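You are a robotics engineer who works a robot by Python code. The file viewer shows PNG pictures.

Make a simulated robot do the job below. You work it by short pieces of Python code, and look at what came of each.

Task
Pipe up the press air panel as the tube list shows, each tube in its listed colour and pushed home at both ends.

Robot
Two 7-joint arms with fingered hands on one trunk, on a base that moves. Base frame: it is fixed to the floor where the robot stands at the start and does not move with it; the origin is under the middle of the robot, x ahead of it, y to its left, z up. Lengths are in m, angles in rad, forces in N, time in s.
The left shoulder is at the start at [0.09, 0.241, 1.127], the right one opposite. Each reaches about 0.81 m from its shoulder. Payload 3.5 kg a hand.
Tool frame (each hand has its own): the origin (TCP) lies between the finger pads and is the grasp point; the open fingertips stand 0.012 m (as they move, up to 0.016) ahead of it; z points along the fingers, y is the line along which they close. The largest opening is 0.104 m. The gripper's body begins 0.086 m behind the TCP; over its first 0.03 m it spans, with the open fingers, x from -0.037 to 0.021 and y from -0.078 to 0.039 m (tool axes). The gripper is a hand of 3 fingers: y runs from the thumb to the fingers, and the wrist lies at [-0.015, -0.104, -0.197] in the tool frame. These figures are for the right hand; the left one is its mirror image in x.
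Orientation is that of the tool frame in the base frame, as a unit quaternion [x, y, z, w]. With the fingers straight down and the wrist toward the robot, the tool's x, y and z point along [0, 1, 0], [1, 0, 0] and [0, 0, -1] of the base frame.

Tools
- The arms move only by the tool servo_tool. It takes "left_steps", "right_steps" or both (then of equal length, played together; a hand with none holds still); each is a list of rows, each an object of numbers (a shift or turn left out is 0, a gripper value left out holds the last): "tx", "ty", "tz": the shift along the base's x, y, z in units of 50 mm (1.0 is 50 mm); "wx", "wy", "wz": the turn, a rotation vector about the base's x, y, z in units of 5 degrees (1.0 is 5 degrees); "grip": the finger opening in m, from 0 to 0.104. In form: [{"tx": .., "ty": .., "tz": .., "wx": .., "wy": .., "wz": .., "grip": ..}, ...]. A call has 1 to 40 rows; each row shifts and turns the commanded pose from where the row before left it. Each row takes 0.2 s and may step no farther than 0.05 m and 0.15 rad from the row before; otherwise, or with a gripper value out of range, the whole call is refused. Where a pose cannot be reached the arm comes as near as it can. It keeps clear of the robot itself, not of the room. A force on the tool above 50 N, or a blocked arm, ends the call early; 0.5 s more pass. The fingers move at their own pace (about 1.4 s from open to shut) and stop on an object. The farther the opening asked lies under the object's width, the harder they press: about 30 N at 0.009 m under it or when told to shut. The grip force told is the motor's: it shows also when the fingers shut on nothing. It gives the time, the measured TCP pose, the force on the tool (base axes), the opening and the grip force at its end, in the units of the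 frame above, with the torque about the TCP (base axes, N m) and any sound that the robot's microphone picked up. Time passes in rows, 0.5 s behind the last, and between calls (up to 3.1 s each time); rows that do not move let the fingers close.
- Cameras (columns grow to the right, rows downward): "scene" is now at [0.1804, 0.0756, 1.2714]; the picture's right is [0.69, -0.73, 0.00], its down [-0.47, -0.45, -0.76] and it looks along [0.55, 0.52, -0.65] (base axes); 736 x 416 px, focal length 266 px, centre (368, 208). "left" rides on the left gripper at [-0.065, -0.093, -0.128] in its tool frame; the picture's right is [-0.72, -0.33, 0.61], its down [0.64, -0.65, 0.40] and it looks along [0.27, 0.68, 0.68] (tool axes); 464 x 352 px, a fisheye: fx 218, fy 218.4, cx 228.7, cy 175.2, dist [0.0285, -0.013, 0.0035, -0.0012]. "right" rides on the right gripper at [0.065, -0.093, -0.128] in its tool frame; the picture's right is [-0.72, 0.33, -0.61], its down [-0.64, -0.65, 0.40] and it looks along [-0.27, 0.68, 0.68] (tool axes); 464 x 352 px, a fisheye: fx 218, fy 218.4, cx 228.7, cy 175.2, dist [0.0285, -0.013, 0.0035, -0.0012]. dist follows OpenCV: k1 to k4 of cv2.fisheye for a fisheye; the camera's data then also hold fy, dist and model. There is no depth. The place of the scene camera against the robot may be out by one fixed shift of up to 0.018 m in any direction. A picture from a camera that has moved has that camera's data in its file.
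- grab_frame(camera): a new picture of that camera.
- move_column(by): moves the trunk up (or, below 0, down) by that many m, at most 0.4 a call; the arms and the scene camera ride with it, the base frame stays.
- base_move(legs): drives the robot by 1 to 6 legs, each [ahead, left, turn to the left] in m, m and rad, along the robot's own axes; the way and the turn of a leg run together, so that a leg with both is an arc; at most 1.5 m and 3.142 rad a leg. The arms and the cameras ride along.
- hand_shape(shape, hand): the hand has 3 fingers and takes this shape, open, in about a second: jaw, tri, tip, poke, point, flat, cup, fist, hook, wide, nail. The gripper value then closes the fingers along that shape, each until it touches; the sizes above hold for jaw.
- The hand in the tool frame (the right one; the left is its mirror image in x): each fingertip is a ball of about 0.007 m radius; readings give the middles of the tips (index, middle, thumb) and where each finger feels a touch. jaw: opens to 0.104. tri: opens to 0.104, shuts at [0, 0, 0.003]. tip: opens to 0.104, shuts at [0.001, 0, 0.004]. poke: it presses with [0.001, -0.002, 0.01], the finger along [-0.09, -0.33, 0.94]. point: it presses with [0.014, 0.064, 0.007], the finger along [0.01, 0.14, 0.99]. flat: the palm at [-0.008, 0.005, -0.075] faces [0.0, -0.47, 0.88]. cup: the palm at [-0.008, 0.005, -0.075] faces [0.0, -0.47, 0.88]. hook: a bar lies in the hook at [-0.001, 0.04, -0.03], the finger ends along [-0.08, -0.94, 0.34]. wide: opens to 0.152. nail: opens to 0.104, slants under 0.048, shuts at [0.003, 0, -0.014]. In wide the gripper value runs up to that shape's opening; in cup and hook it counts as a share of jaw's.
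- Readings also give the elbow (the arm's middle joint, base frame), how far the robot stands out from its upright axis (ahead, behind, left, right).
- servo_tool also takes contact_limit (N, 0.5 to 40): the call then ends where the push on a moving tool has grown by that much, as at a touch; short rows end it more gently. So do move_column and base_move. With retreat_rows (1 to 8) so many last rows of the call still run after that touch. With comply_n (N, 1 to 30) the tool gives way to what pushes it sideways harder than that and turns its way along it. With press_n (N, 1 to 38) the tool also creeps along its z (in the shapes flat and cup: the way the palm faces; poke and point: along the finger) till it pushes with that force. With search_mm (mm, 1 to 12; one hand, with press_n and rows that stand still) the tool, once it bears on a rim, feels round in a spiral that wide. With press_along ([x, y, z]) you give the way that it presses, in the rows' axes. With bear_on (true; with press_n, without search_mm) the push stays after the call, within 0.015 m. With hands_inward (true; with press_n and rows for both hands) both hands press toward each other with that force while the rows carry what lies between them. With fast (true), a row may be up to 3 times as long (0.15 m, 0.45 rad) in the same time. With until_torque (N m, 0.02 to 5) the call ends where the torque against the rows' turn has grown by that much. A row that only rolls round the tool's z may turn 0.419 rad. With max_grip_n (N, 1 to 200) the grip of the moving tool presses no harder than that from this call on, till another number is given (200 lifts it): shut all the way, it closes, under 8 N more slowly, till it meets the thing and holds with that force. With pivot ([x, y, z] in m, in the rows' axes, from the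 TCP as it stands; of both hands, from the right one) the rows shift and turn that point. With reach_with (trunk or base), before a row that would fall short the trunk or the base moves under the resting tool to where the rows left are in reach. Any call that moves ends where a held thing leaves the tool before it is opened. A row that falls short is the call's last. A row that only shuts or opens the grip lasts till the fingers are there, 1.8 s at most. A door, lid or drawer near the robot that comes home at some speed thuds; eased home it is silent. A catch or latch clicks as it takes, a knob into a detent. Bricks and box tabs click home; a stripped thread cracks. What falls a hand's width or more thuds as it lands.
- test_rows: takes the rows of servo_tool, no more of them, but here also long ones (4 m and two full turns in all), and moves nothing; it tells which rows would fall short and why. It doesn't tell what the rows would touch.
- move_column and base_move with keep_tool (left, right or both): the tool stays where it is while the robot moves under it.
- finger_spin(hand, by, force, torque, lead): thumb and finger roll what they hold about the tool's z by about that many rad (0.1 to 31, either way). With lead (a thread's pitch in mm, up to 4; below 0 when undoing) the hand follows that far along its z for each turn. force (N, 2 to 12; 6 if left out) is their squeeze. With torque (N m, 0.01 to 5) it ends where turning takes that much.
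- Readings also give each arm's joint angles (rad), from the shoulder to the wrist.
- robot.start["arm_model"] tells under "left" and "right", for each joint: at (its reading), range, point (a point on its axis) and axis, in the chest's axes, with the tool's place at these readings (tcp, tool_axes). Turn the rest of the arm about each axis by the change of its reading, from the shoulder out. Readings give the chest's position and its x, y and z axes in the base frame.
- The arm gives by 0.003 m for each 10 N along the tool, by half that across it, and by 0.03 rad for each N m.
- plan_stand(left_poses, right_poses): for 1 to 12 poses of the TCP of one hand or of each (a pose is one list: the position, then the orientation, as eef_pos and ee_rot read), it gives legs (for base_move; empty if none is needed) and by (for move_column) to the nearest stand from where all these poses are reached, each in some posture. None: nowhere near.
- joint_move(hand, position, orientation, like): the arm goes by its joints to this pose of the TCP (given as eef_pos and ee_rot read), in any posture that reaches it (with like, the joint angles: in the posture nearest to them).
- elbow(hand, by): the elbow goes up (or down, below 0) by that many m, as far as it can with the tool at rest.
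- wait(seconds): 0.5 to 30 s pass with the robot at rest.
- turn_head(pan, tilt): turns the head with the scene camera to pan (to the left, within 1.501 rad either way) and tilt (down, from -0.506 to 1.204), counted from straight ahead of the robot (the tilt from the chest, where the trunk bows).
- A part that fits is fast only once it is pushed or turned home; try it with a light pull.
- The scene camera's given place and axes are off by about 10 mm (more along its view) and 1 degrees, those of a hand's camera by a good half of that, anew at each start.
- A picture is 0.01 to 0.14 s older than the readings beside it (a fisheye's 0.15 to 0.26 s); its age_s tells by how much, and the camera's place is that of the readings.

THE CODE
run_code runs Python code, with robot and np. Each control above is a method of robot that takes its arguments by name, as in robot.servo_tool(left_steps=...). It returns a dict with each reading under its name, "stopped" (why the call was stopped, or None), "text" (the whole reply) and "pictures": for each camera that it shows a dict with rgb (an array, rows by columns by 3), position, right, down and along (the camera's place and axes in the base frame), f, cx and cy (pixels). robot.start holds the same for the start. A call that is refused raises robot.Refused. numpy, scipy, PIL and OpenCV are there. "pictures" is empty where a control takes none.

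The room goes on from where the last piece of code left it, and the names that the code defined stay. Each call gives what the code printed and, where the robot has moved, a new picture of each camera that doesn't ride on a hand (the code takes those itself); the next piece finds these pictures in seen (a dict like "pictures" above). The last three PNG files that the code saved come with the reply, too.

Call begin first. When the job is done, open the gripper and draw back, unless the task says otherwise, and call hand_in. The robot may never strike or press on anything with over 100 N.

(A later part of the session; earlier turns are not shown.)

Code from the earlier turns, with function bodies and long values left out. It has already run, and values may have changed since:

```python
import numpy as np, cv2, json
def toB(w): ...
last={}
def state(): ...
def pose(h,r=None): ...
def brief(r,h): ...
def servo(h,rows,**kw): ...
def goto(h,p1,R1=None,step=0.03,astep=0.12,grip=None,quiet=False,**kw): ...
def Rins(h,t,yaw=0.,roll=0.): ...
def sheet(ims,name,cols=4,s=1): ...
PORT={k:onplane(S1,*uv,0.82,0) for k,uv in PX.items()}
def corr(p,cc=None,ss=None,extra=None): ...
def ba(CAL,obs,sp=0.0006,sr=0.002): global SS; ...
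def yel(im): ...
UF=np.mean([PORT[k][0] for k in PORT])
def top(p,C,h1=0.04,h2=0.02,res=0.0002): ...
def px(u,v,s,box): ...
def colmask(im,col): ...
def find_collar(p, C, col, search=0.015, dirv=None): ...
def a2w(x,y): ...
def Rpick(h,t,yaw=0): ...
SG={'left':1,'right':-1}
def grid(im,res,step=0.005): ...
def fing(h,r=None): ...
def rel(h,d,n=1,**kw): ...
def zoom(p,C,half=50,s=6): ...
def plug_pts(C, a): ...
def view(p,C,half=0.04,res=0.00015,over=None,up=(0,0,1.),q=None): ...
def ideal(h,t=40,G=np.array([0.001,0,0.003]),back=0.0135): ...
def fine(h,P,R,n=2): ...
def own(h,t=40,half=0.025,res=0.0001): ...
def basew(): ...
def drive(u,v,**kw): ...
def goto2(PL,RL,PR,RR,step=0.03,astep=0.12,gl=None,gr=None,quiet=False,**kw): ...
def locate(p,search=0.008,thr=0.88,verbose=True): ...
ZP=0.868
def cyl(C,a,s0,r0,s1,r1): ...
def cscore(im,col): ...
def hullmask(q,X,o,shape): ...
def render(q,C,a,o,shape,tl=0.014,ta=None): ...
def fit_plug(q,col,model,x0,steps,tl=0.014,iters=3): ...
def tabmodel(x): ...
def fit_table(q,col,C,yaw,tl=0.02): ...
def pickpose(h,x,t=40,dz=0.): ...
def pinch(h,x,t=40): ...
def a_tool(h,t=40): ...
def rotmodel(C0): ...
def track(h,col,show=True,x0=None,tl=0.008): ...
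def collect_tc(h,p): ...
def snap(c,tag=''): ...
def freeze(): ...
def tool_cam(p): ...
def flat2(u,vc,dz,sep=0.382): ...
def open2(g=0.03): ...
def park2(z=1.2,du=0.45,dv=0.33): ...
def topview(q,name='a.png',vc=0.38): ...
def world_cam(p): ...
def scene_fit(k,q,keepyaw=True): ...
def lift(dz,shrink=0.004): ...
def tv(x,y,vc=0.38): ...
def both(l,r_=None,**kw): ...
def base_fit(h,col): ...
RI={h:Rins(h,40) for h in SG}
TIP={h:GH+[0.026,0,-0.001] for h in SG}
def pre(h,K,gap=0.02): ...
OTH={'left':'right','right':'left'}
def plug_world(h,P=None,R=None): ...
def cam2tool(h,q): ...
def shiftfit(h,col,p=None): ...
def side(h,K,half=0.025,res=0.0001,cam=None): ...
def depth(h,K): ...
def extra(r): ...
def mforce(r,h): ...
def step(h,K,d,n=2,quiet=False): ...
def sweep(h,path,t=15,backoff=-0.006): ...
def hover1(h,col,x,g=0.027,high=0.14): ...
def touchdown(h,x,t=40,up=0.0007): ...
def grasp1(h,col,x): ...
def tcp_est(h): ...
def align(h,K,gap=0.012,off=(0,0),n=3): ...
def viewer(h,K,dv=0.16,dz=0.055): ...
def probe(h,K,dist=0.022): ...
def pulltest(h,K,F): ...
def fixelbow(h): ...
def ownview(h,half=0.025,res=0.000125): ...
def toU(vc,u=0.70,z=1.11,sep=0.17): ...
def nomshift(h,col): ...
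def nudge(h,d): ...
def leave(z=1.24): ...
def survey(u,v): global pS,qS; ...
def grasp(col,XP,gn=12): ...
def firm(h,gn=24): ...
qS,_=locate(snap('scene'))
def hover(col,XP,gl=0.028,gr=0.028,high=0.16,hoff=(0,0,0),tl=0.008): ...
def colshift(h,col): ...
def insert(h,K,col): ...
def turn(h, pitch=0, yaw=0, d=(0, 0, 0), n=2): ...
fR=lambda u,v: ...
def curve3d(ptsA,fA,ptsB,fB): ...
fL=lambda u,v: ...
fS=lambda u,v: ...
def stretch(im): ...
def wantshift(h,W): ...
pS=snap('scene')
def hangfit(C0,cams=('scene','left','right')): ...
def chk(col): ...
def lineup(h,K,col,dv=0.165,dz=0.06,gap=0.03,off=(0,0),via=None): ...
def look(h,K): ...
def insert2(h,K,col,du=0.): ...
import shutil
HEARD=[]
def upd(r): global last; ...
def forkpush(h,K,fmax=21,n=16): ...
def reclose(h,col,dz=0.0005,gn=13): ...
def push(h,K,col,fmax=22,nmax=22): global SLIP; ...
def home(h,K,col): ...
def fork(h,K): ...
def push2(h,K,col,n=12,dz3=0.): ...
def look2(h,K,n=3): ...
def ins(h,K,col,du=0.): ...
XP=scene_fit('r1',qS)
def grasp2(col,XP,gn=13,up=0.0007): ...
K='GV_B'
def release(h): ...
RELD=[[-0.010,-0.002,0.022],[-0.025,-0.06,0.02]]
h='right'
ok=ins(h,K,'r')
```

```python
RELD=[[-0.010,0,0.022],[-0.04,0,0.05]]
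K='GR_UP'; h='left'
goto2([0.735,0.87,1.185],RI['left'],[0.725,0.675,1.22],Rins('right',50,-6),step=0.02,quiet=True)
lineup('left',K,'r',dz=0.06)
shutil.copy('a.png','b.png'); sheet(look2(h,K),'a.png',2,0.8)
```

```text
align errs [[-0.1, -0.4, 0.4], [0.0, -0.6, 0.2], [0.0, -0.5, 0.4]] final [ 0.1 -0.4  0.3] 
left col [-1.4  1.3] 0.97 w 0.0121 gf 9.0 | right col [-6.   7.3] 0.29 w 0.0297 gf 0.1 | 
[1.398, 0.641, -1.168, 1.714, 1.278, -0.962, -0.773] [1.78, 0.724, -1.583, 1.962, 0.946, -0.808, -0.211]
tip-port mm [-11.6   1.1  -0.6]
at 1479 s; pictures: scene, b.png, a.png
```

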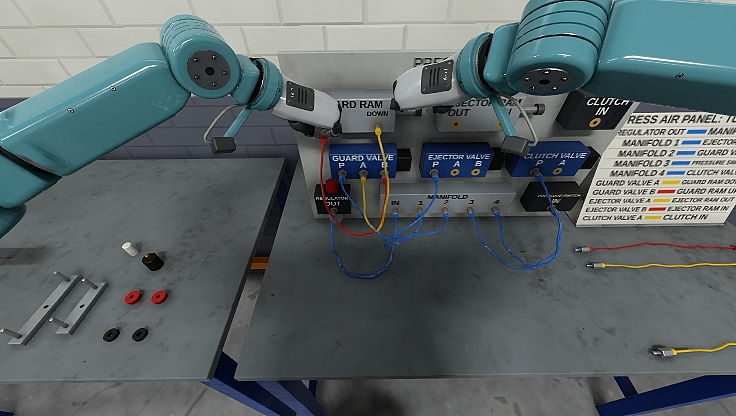

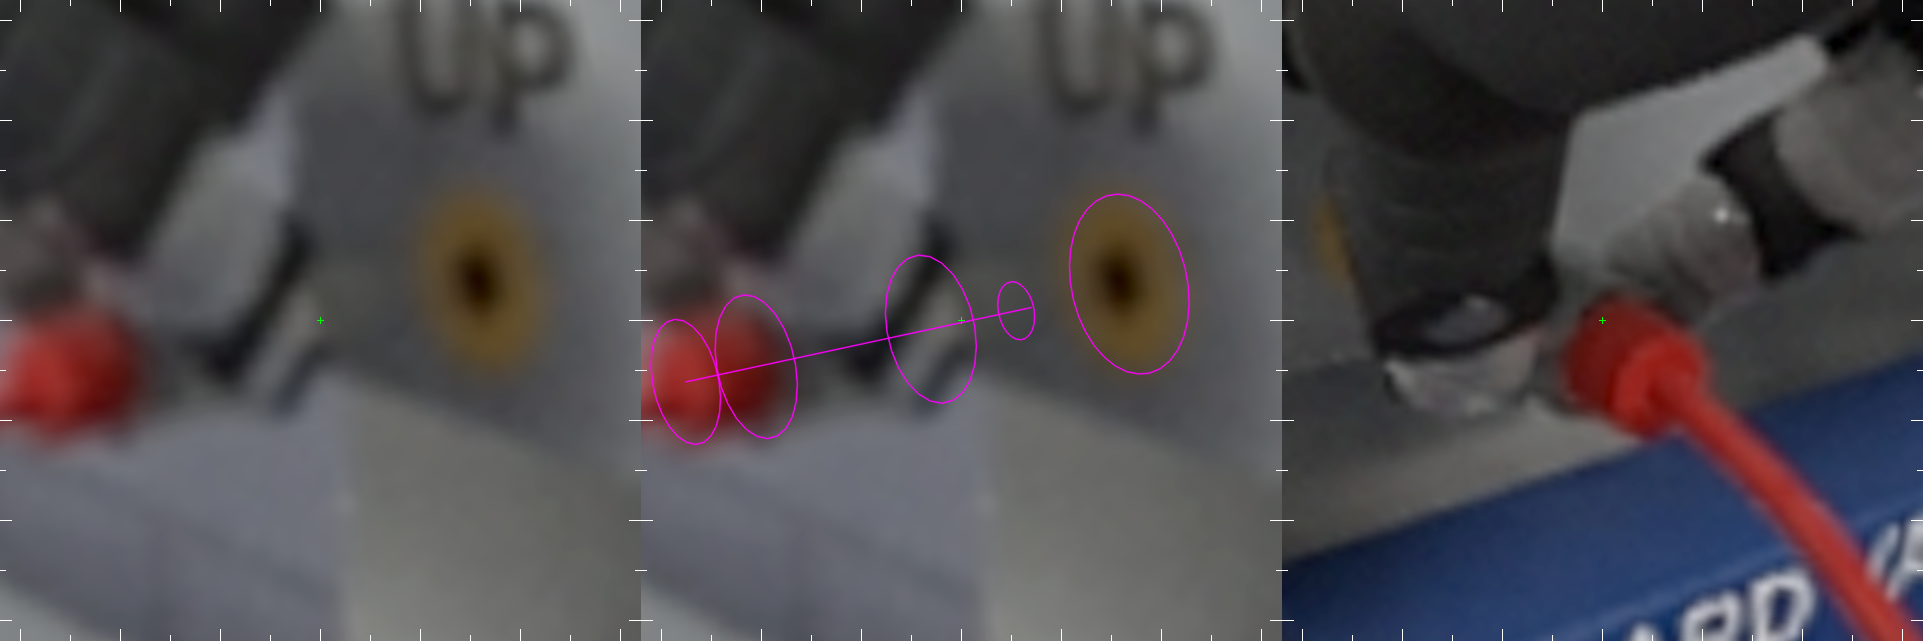

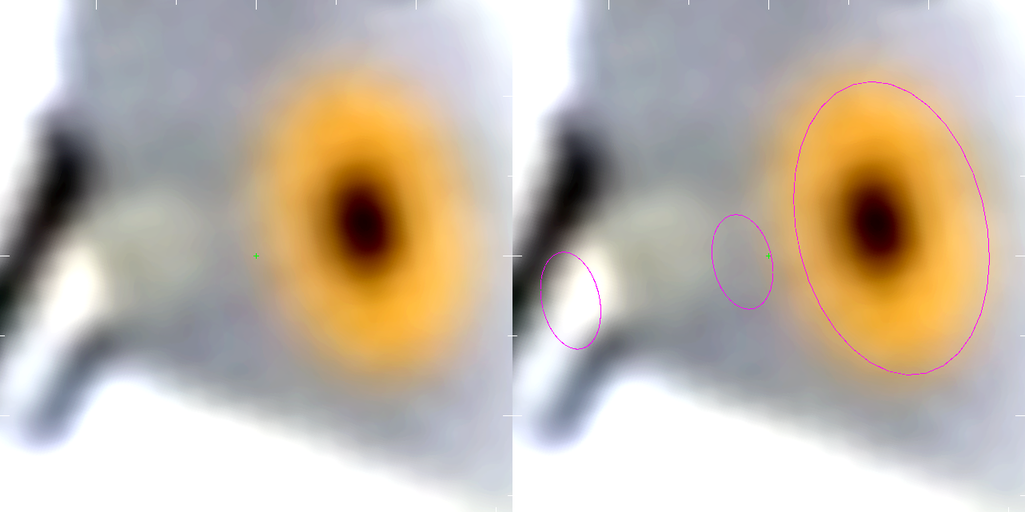

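```python
turn(h,yaw=-4,d=(0,-0.0014,-0.0003)); state(); print(colshift(h,'r'),(pose(h)[0]+TIP[h]-PORT[K])*1000)
sheet(look2(h,K),'a.png',2,0.8)
```

```text
(array([-1.8321,  1.3613]), np.float64(0.9703888297080994)) [-11.7388  -1.4747  -0.0103]
at 1480 s; pictures: scene, a.png
```

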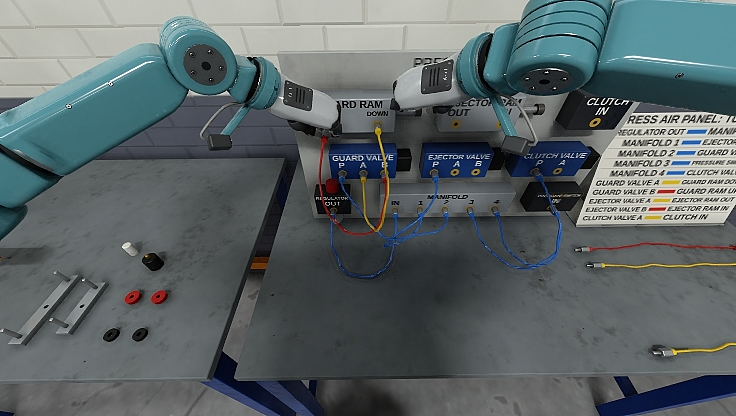

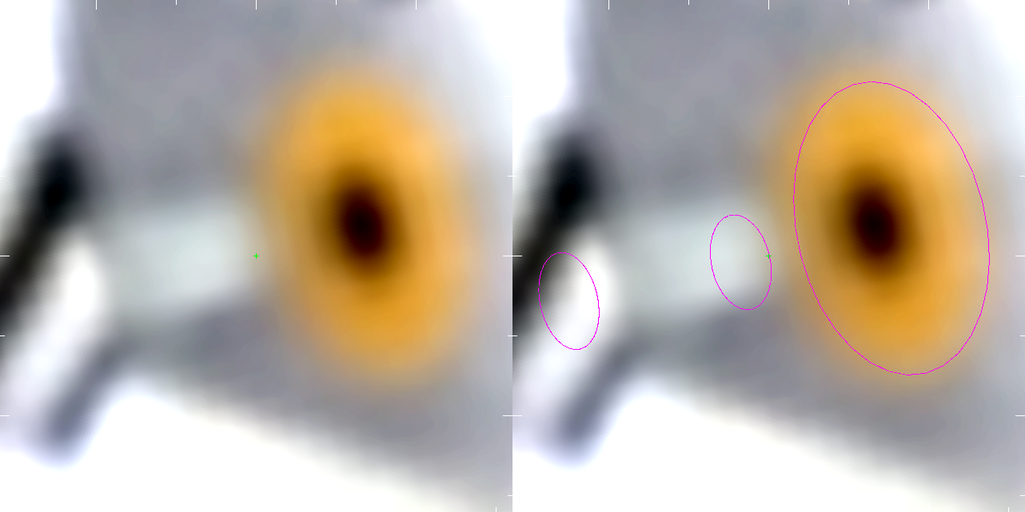

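```python
nudge(h,[0,0.0003,-0.0004])
ok=ins(h,K,'r'); print(ok)
```

```text
left t 1483.3 pos [0.7805 0.8582 1.1878] F [-0.6  0.  -0.8] w 0.0109 gf 12.2 stop stopped in row 10 (left hand): the force on the tool changed by as much as was asked; the commanded pose now lies on the row's line, as far along as the tool got
probe depth 0.6 lat [-1.8 -0.6] 
collar [-1.8  1.4] -> [-1.5  1.7] 0.97
tip-port mm [ 1.1 -3.8 -0.6]
False
at 1483 s; pictures: scene, a.png
```

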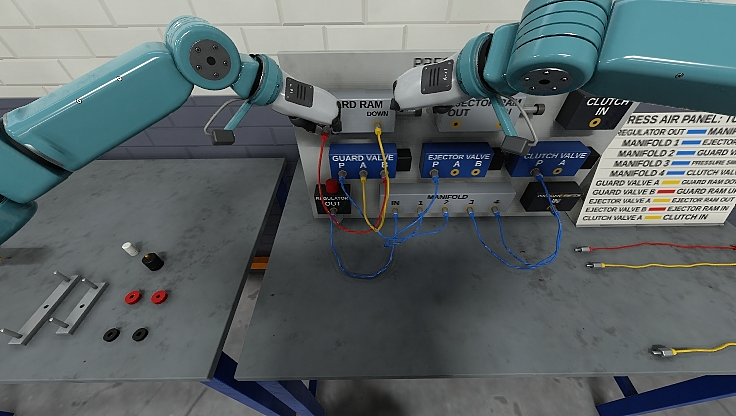

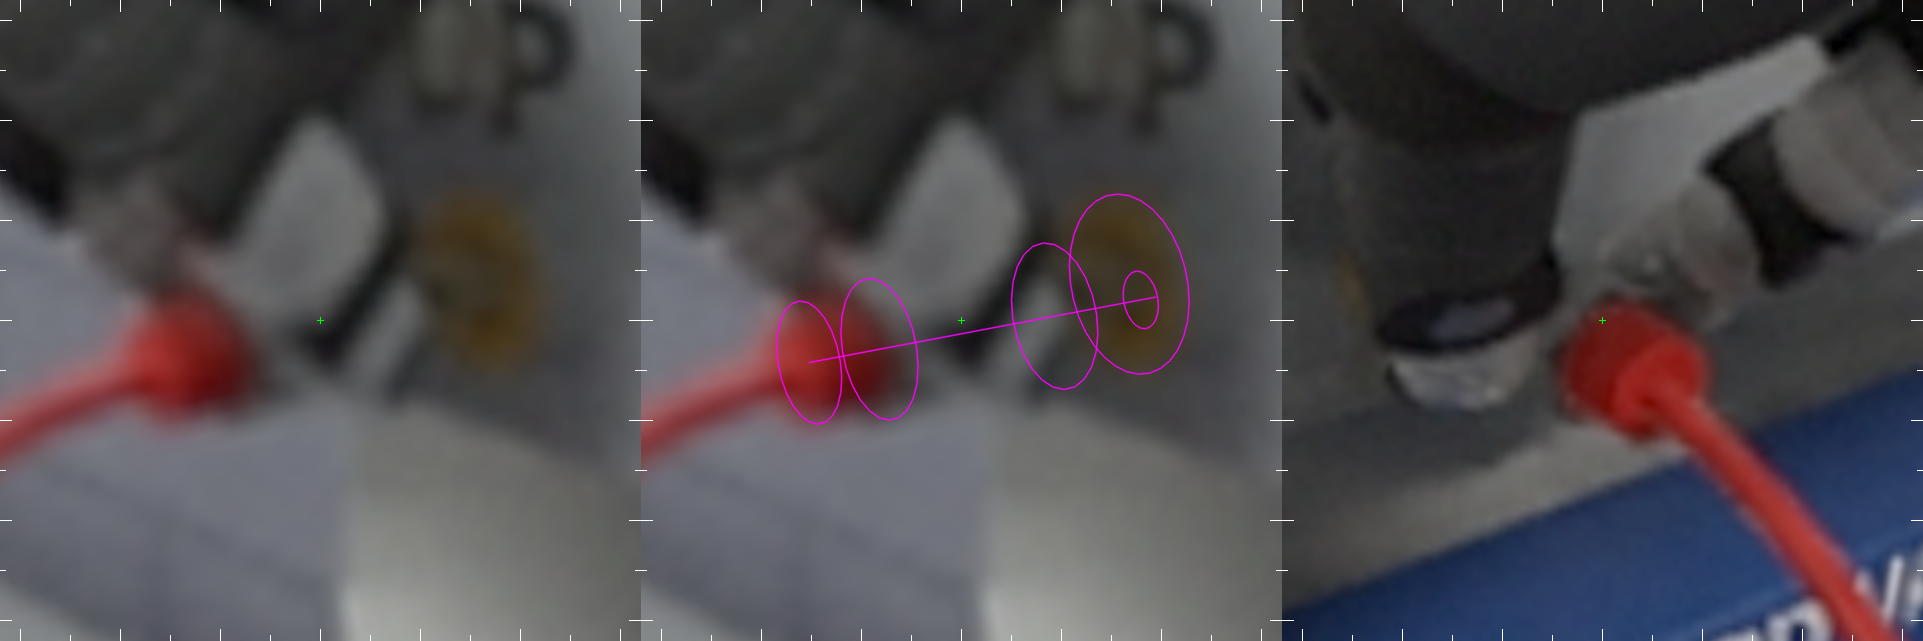

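```python
def look3(h,K,n=3,half=0.012):
    ims=[]
    for i in range(n):
        po=snap(OTH[h]); qo=corr(po); ims.append(view(po,PORT[K]-[0.003,0,0],half,0.00004,q=qo)[0].astype(float))
    im=np.mean(ims,0); g=im[150:450,150:450].mean(2); lo,hi=np.percentile(g,[2,98])
    a=np.clip((im-lo)/(hi-lo)*160+40,0,255).astype(np.uint8)
    b=np.clip((im[...,0]-im[...,2])*3+60,0,255).astype(np.uint8); return [a,np.dstack([b]*3)]
state(); print(mforce(last,h),colshift(h,'r'))
sheet(look3(h,K),'a.png',2,1.0)
```

```text
[-1.0184 -0.0649 -0.17  ] (array([-2.0105,  2.0086]), np.float64(0.9696608185768127))
at 1484 s; pictures: scene, a.png
```

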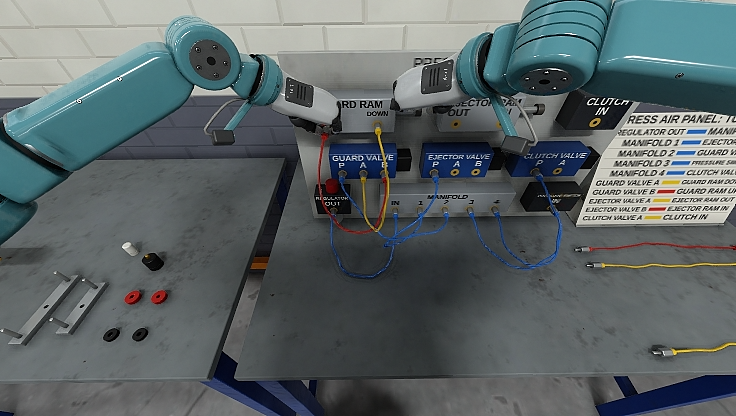

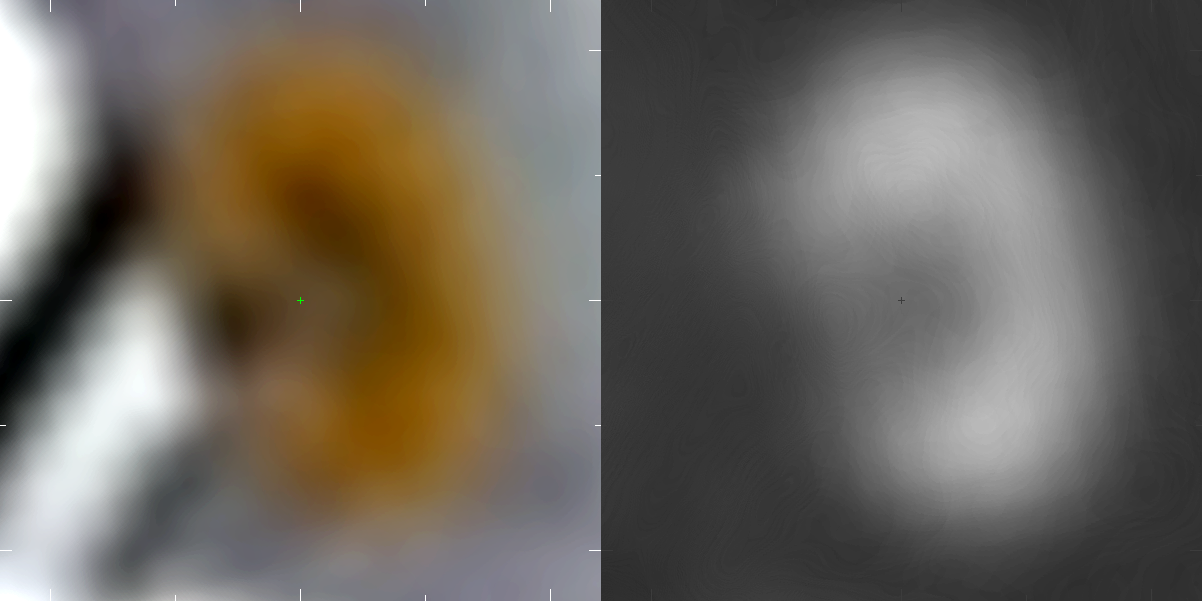

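```python
nudge(h,[-0.003,0,0.0]); nudge(h,[0,0.0002,0.0012])
ok=ins(h,K,'r'); print(ok)
```

```text
left t 1486.3 pos [0.7807 0.859  1.1885] F [-0.9  0.7 -0.8] w 0.0109 gf 12.1 stop stopped in row 4 (left hand): the force on the tool changed by as much as was asked; the commanded pose now lies on the row's line, as far along as the tool got
probe depth 0.8 lat [-1.1  0.1] 
collar [-1.9  1.9] -> [-1.5  2.2] 0.97
tip-port mm [ 1.3 -3.   0.1]
False
at 1486 s; pictures: scene, a.png
```

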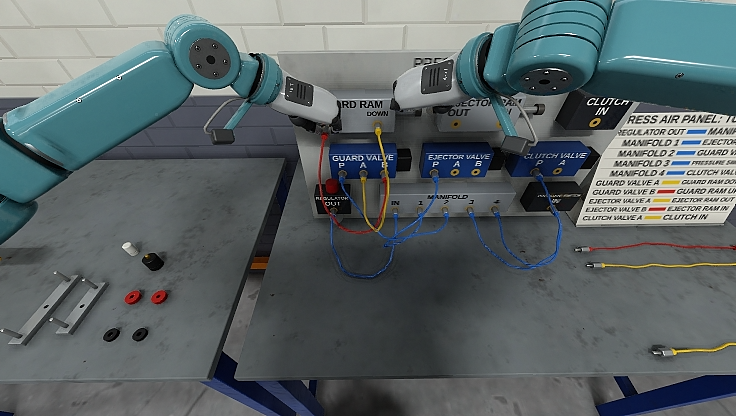

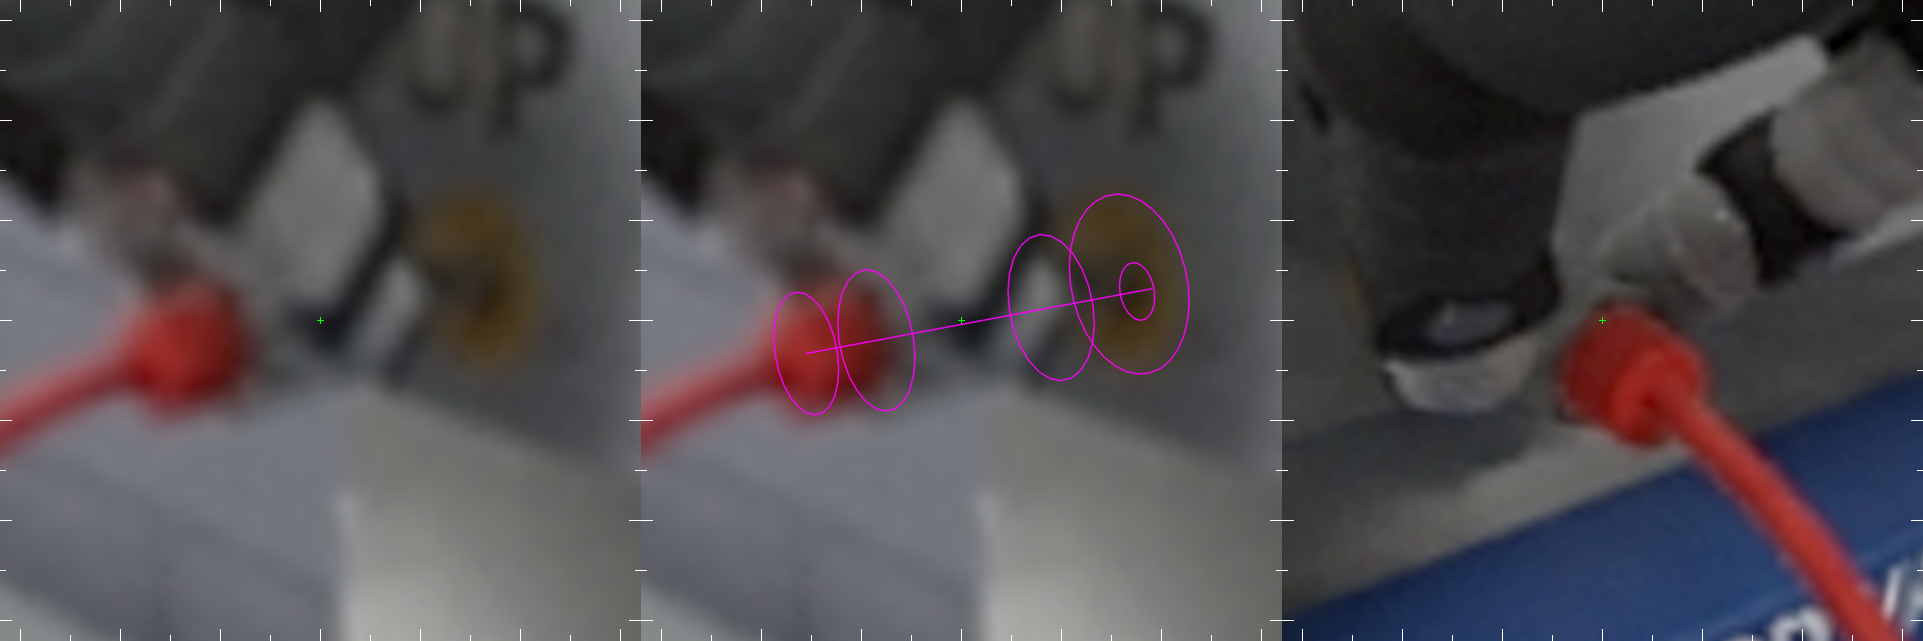

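```python
sheet(look3(h,K),'a.png',2,1.0)
```

```text
at 1486 s; pictures: a.png
```

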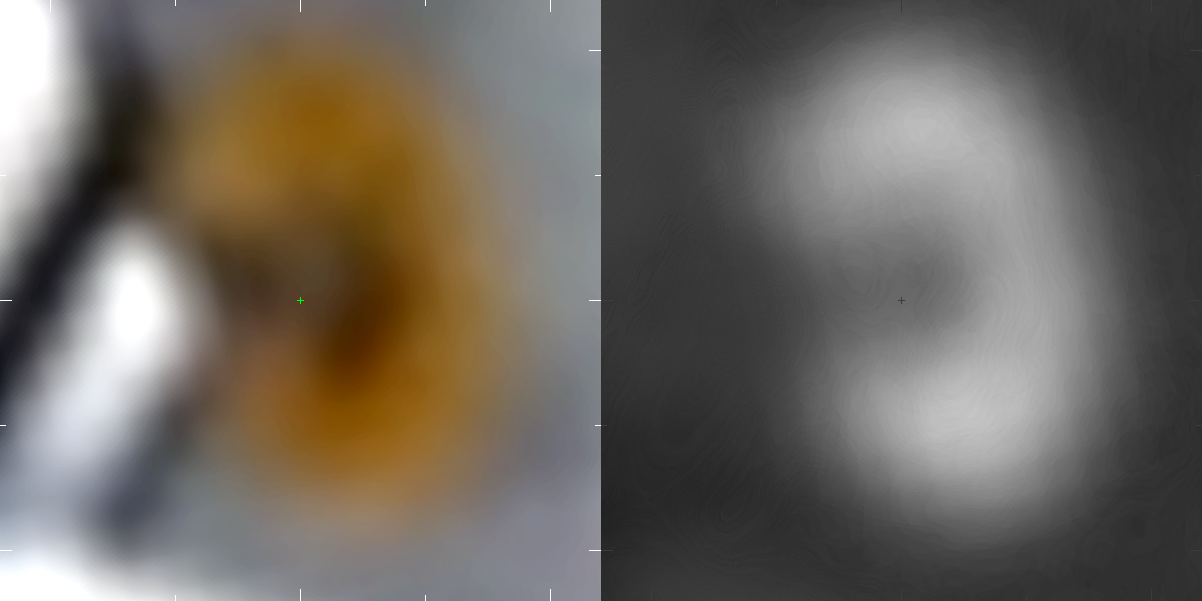

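```python
r,F=step(h,K,[-0.001,-0.0013,-0.0004])
for i in range(6):
    r,F=step(h,K,[0.0012,0,0]); s=colshift(h,'r')[0]; print('    ',s.round(1))
    if F[0]<-3.5 or s[1]>3.3: break
sheet(look3(h,K),'a.png',2,1.0)
```

```text
depth 0.8 lat [-2.   0.7] F [-0.8  0.2 -0.5] gf 9.1  
  depth 0.8 lat [-1.8  1.8] F [-2.3  0.4 -0. ] gf 10.9  
     [-1.2  2.4]
  depth 1.1 lat [-1.7  2.2] F [-4.   0.2  0.3] gf 19.9  
     [-1.3  3.2]
at 1490 s; pictures: scene, a.png
```

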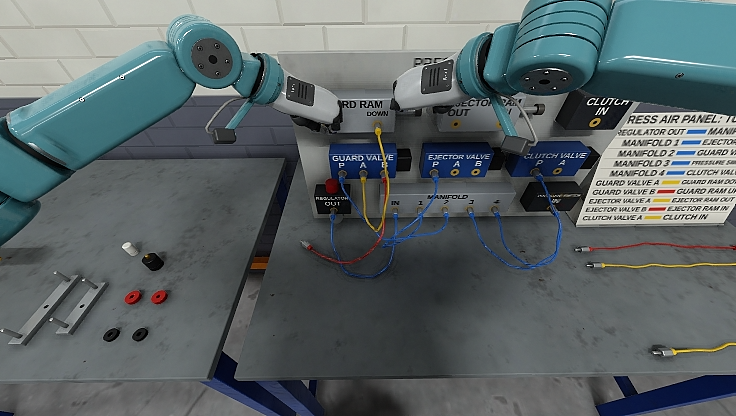

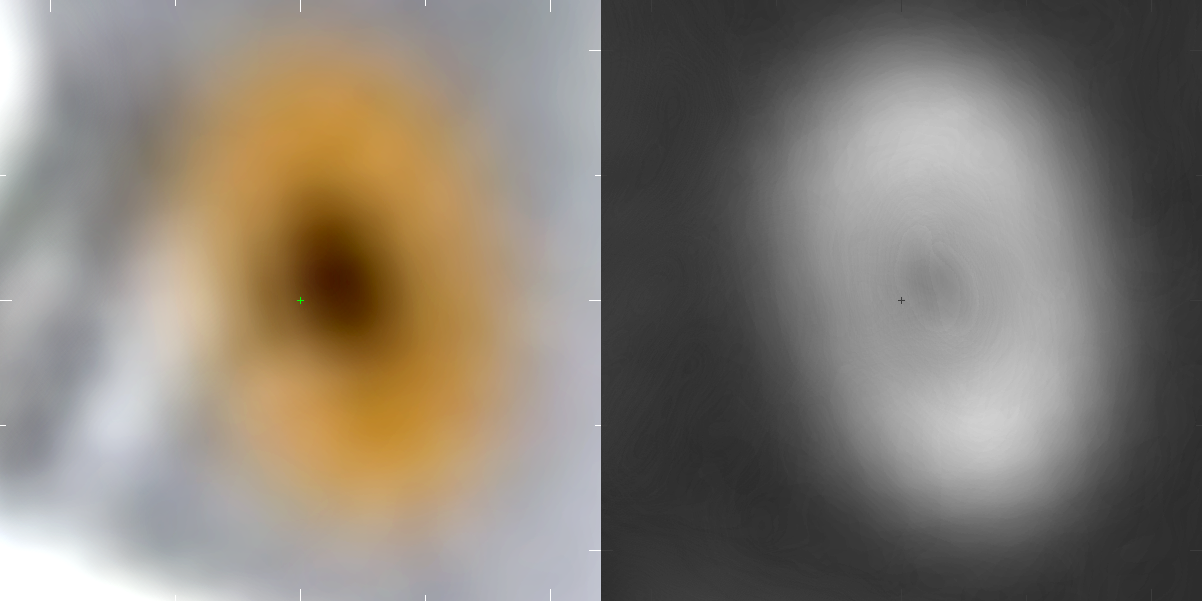

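```python
state(); brief(last,'left'); print(HEARD[-3:])
rel('left',[-0.03,0,0.01],3); servo('left',[{'grip':0.028}],max_grip_n=13)
leave(1.27); park2(z=1.22,du=0.44)
survey(0.15,0.74)
```

```text
left t 1490.4 pos [0.7815 0.858  1.188 ] F [-1.   0.2 -0.5] w 0.0 gf 19.6 stop None
[(1318.2, 'snap'), (1389.5, 'snap'), (1464.6, 'snap')]
left t 1491.0 pos [0.7813 0.8579 1.1879] F [ 0.6  0.2 -0.4] w 0.0 gf 19.6 stop stopped in row 1 (left hand): the held thing left the tool; the commanded pose is now the measured one
base [ 0.1489  0.7424 -0.0006] None
locate scene 7 extra mm/mrad [ 0.6 -0.3  0.4 -0.   1.  -0. ] mean off [0.  0.2 0. ] rms 0.03
[1.34, 1.4, -0.979, 2.272, 1.232, -1.208, -0.058] [1.852, 1.414, -1.529, 2.278, 1.248, -1.129, -0.009]
at 1499 s; pictures: scene, a.png
```

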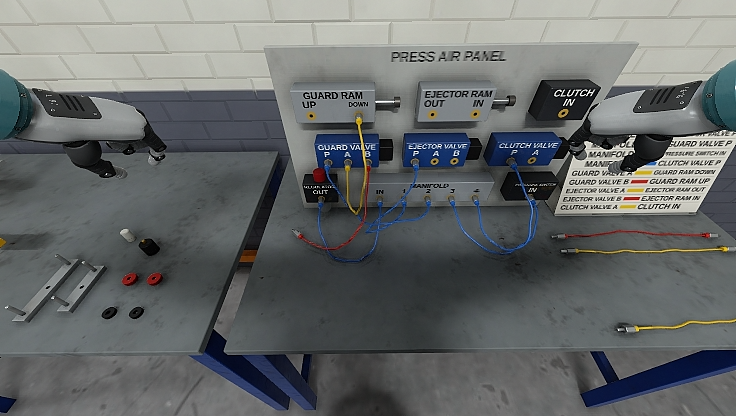

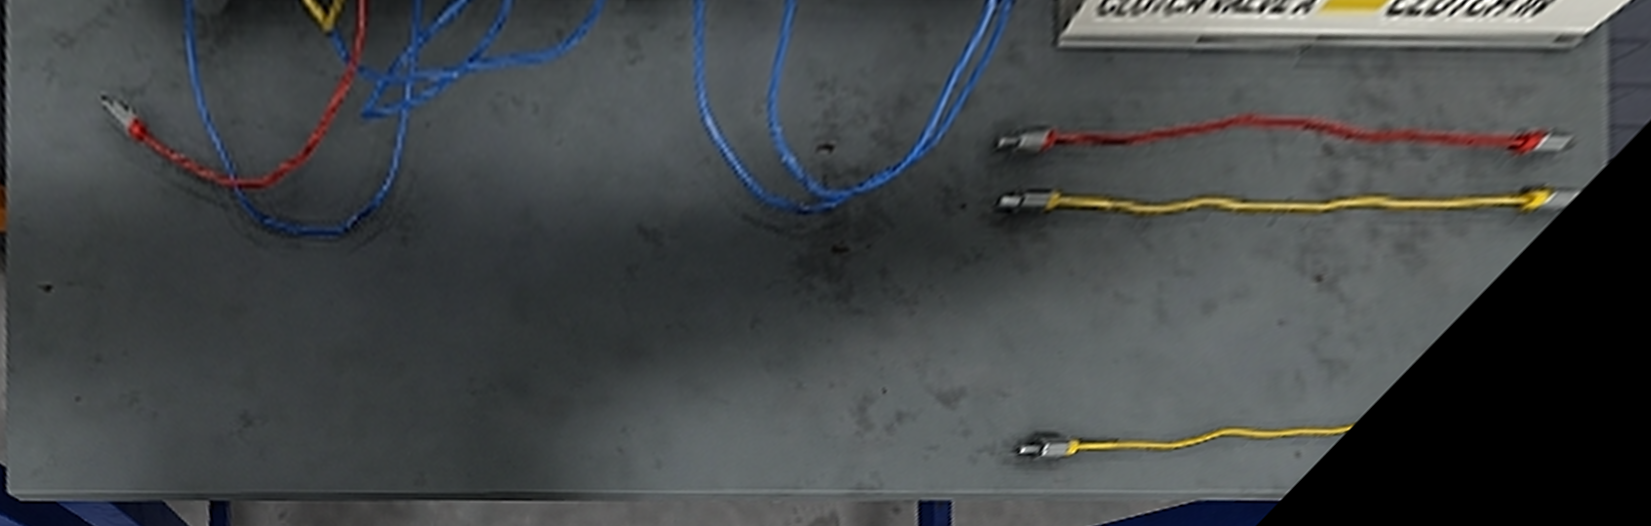

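```python
C0=tv(136,128); h='left'
x,sc=fit_plug(qS,'r',lambda x:(np.array([x[0],x[1],ZP]),np.array([np.cos(0.8),np.sin(0.8),0]),np.array([np.cos(x[2]),np.sin(x[2]),0])),[C0[0],C0[1],0.9],[0.002,0.002,0.2],0.008); print(x,sc); x[2]=0.80
drive(0.19,0.80)
goto(h,*pickpose(h,x,dz=0.26),grip=0.026,quiet=True); goto(h,*pickpose(h,x,dz=0.05),step=0.02); state(); print(last['left_joint angles'])
p=snap(h); q=world_cam(p); C,a=tabmodel(x)
sheet([view(p,C+0.01*a,0.03,0.0001,over=plug_pts(C,a),q=q)[0],view(p,C+0.01*a,0.03,0.0001,q=q)[0],view(pS,C+0.01*a,0.03,0.0001,q=qS,over=plug_pts(C,a))[0]],'a.png',3,1.0)
```

```text
[0.7359 0.9295 0.9101] 0.9796504974365234
base [0.1852 0.7972 0.0024] None
left t 1505.1 pos [0.7443 0.9363 0.9231] F [-0.6  0.1 -0.6] w 0.0246 gf 0.1 stop None
[0.948, 0.499, -1.449, 1.59, 0.054, -1.04, 0.449]
at 1506 s; pictures: scene, a.png
```

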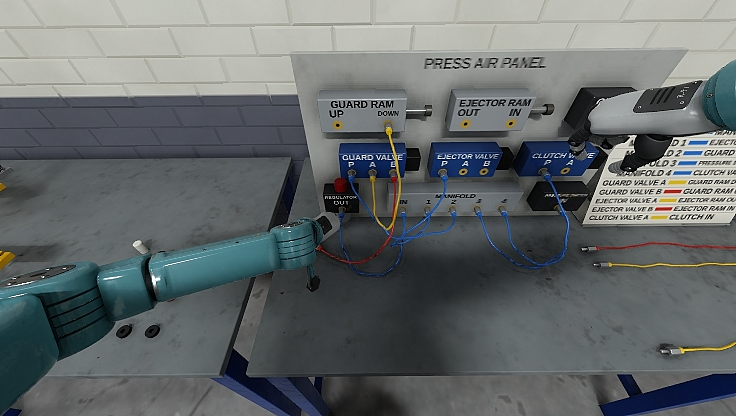

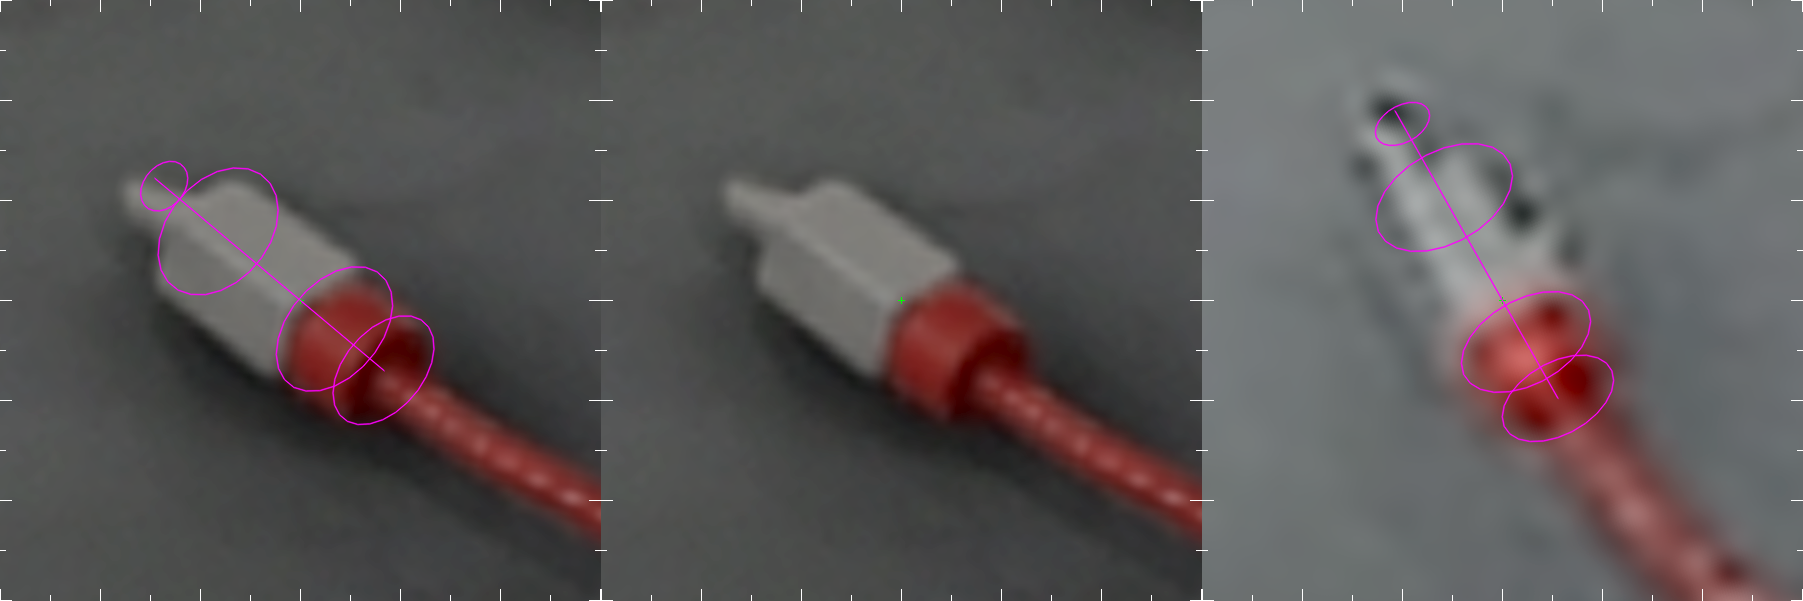

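```python
X7=np.array([x[0]-0.0002,x[1]+0.0003,0.875])
goto(h,*pickpose(h,X7,dz=0.012),step=0.01)
touchdown(h,X7,up=0.0004)
servo(h,[{'grip':0.022}],max_grip_n=13); print(colshift(h,'r'))
r=servo(h,[{'grip':0.0},{},{},{},{},{},{},{},{}],max_grip_n=4); brief(r,h); fing(h); print(colshift(h,'r'))
r=servo(h,[{'grip':0.0},{},{}],max_grip_n=13); brief(r,h); fing(h); print(colshift(h,'r'))
state(); fing(h); print(colshift(h,'r'))
sheet([ownview(h,0.02,0.00008)],'a.png',1,1.2)
```

```text
left t 1506.8 pos [0.7437 0.9369 0.8876] F [ 0.5  1.2 -0.8] w 0.0246 gf 0.1 stop None
left touch z 0.8717 True xy err [-1.5  0.8]
(array([-0.6143, -1.5015]), np.float64(0.9802108407020569))
left t 1512.8 pos [0.7409 0.9386 0.872 ] F [ 0.3 -1.4  1.4] w 0.0086 gf 3.9 stop None
  tips [[-0.0004, 0.0125, 0.0043], [0.0093, -0.0026, -0.0553], [0.0004, -0.0131, 0.0028]] touch [[-0.0002, 0.0093, 0.0049], None, [-0.0002, -0.0074, 0.0036]] w 0.0086 gf 3.9
(array([ 0.0215, -1.2121]), np.float64(0.9747136831283569))
left t 1513.6 pos [0.7409 0.9386 0.872 ] F [-0.  -0.3  0.2] w 0.0084 gf 12.2 stop None
  tips [[0.0004, 0.0121, 0.0039], [0.0086, -0.0026, -0.0579], [0.0013, -0.0121, 0.0031]] touch [[-0.0009, 0.0093, 0.0051], None, [0.0008, -0.0063, 0.0041]] w 0.0084 gf 12.2
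(array([ 0.2418, -1.2106]), np.float64(0.9693139791488647))
  tips [[0.0004, 0.0121, 0.0039], [0.0085, -0.0026, -0.0574], [0.0013, -0.0121, 0.0031]] touch [[-0.0012, 0.0089, 0.0053], None, [-0.0005, -0.0067, 0.0037]] w 0.0085 gf 13.5
(array([ 0.274 , -1.2145]), np.float64(0.9698109030723572))
at 1514 s; pictures: scene, a.png
```

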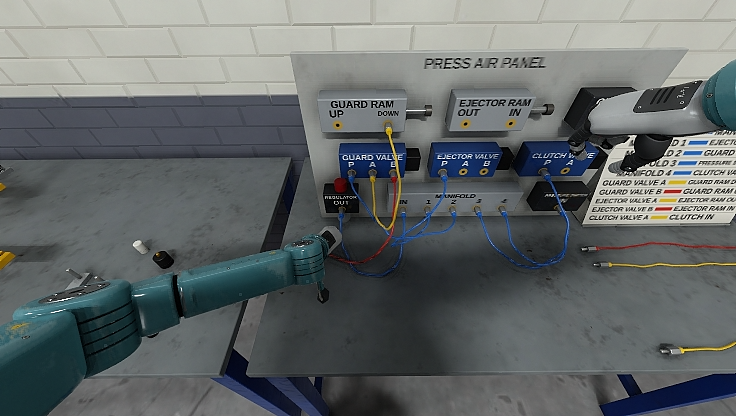

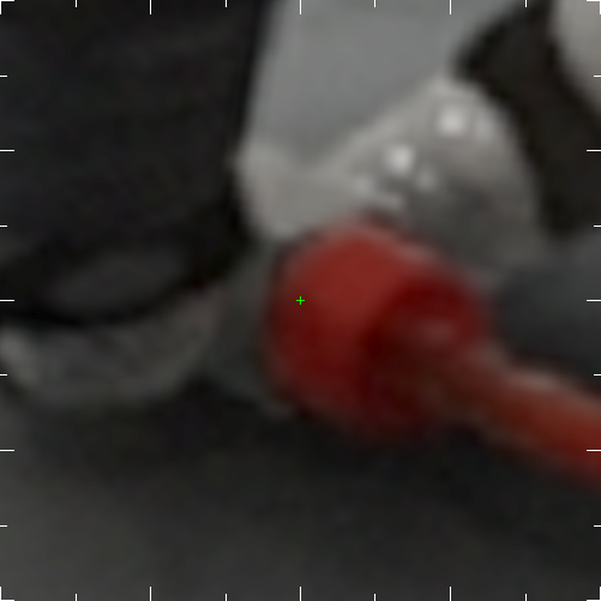

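```python
goto(h,[0.725,0.935,0.92],None,step=0.012,quiet=True); print(colshift(h,'r'))
goto(h,[0.69,0.92,1.08],Rins(h,40,25),step=0.025,quiet=True); print(colshift(h,'r'))
goto2([0.725,0.87,1.185],RI['left'],[0.70,0.66,1.24],Rins('right',50,-6),step=0.025,quiet=True)
lineup('left',K,'r',dz=0.06)
shutil.copy('a.png','b.png'); sheet(look2(h,K),'a.png',2,0.8)
```

```text
(array([-0.0066, -1.2886]), np.float64(0.9568283557891846))
(array([3.3673, 2.1554]), np.float64(0.7693690657615662))
align errs [[-1.2, 1.1, -0.7], [1.0, -0.8, -0.2], [0.9, -0.7, -0.2]] final [0.6 0.5 0.3] 
left col [ 0.7 -0.9] 0.97 w 0.0085 gf 13.0 | right col [-7.6 10.3] 0.29 w 0.0297 gf 0.1 | 
[1.501, 0.602, -1.304, 1.677, 1.293, -0.881, -0.707] [1.759, 0.782, -1.543, 1.958, 1.009, -0.794, -0.3]
tip-port mm [-11.9  -0.3  -0.1]
at 1524 s; pictures: scene, b.png, a.png
```

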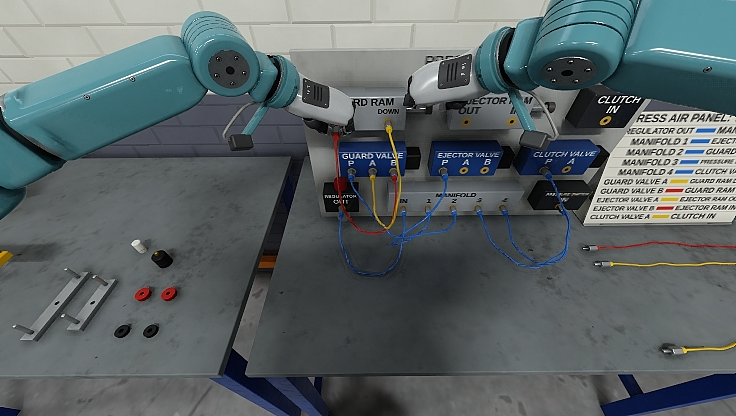

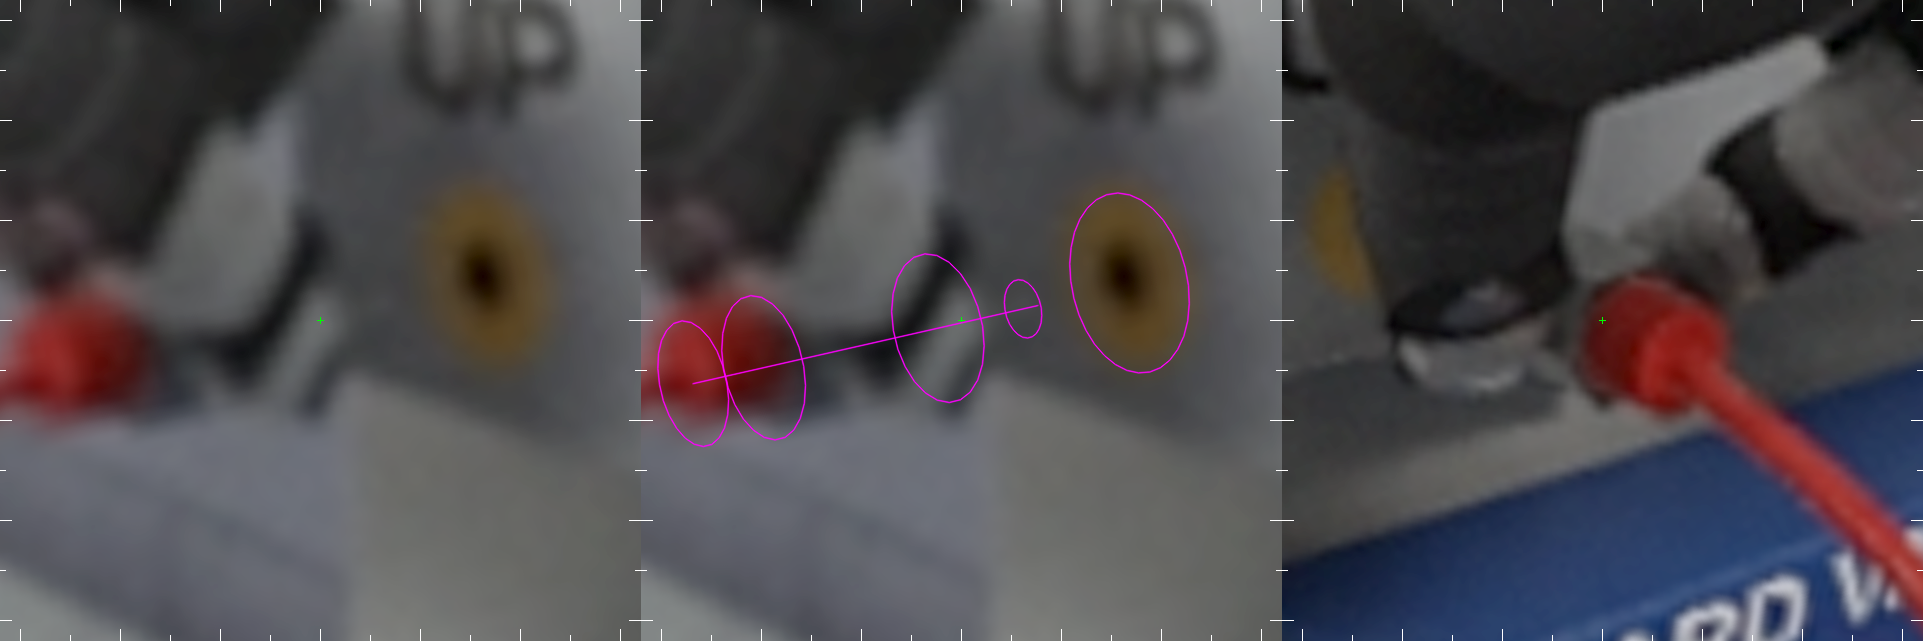

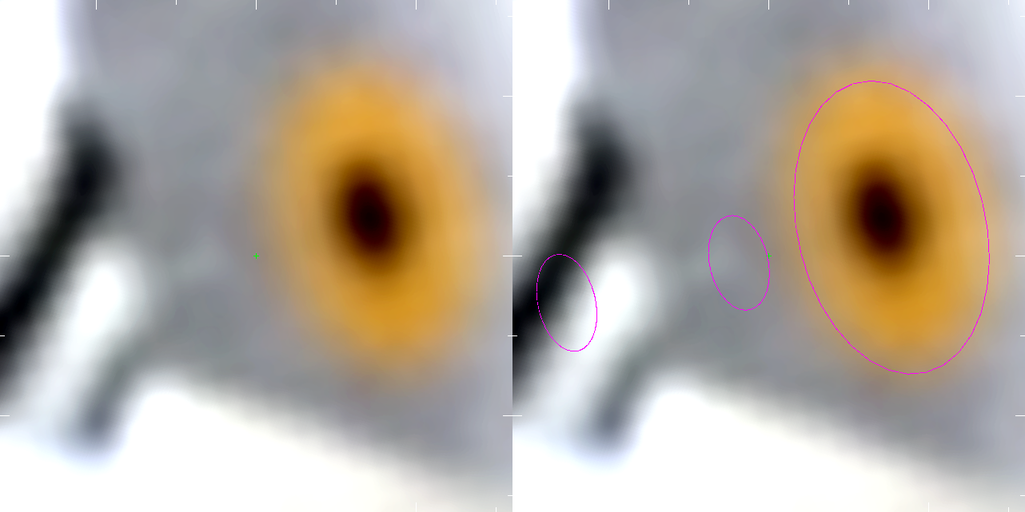

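```python
def look4(h,K,n=3,half=0.014,res=0.00004):
    ims=[]
    for i in range(n):
        po=snap(OTH[h]); qo=corr(po); ims.append(view(po,PORT[K]-[0.004,0,0],half,res,q=qo)[0].astype(float))
    im=np.mean(ims,0); N=im.shape[0]; g=im[N//4:3*N//4,N//4:3*N//4].mean(2); lo,hi=np.percentile(g,[2,98])
    a=np.clip((im-lo)/(hi-lo)*160+40,0,255).astype(np.uint8)
    P=PORT[K]; t=np.linspace(0,2*np.pi,33); cs=np.stack([0*t,np.cos(t),np.sin(t)],1); gap=UF-tcp_est(h)[0]-TIP[h][0]
    ov=view(po,PORT[K]-[0.004,0,0],half,res,q=qo,over=[P+0.0098*cs,P-[gap,0,0]+0.003*cs,P-[gap+0.0135,0,0]+0.003*cs])[0]
    m=(ov[...,0].astype(int)>200)&(ov[...,1]<60)&(ov[...,2]>200); a2=a.copy(); a2[m]=[255,0,255]; print('gap',round(gap*1000,1))
    return [a,a2]
rel(h,[0.0085,0,0],4); state(); print((tcp_est(h)+TIP[h]-PORT[K])*1000,colshift(h,'r'))
sheet(look4(h,K),'a.png',2,1.0)
```

```text
left t 1525.3 pos [0.7746 0.8598 1.1881] F [-0.4  0.5 -0.4] w 0.0085 gf 13.6 stop None
[-3.9456 -0.2923 -0.9512] (array([ 0.6366, -0.921 ]), np.float64(0.9736378192901611))
gap 4.5
at 1526 s; pictures: scene, a.png
```

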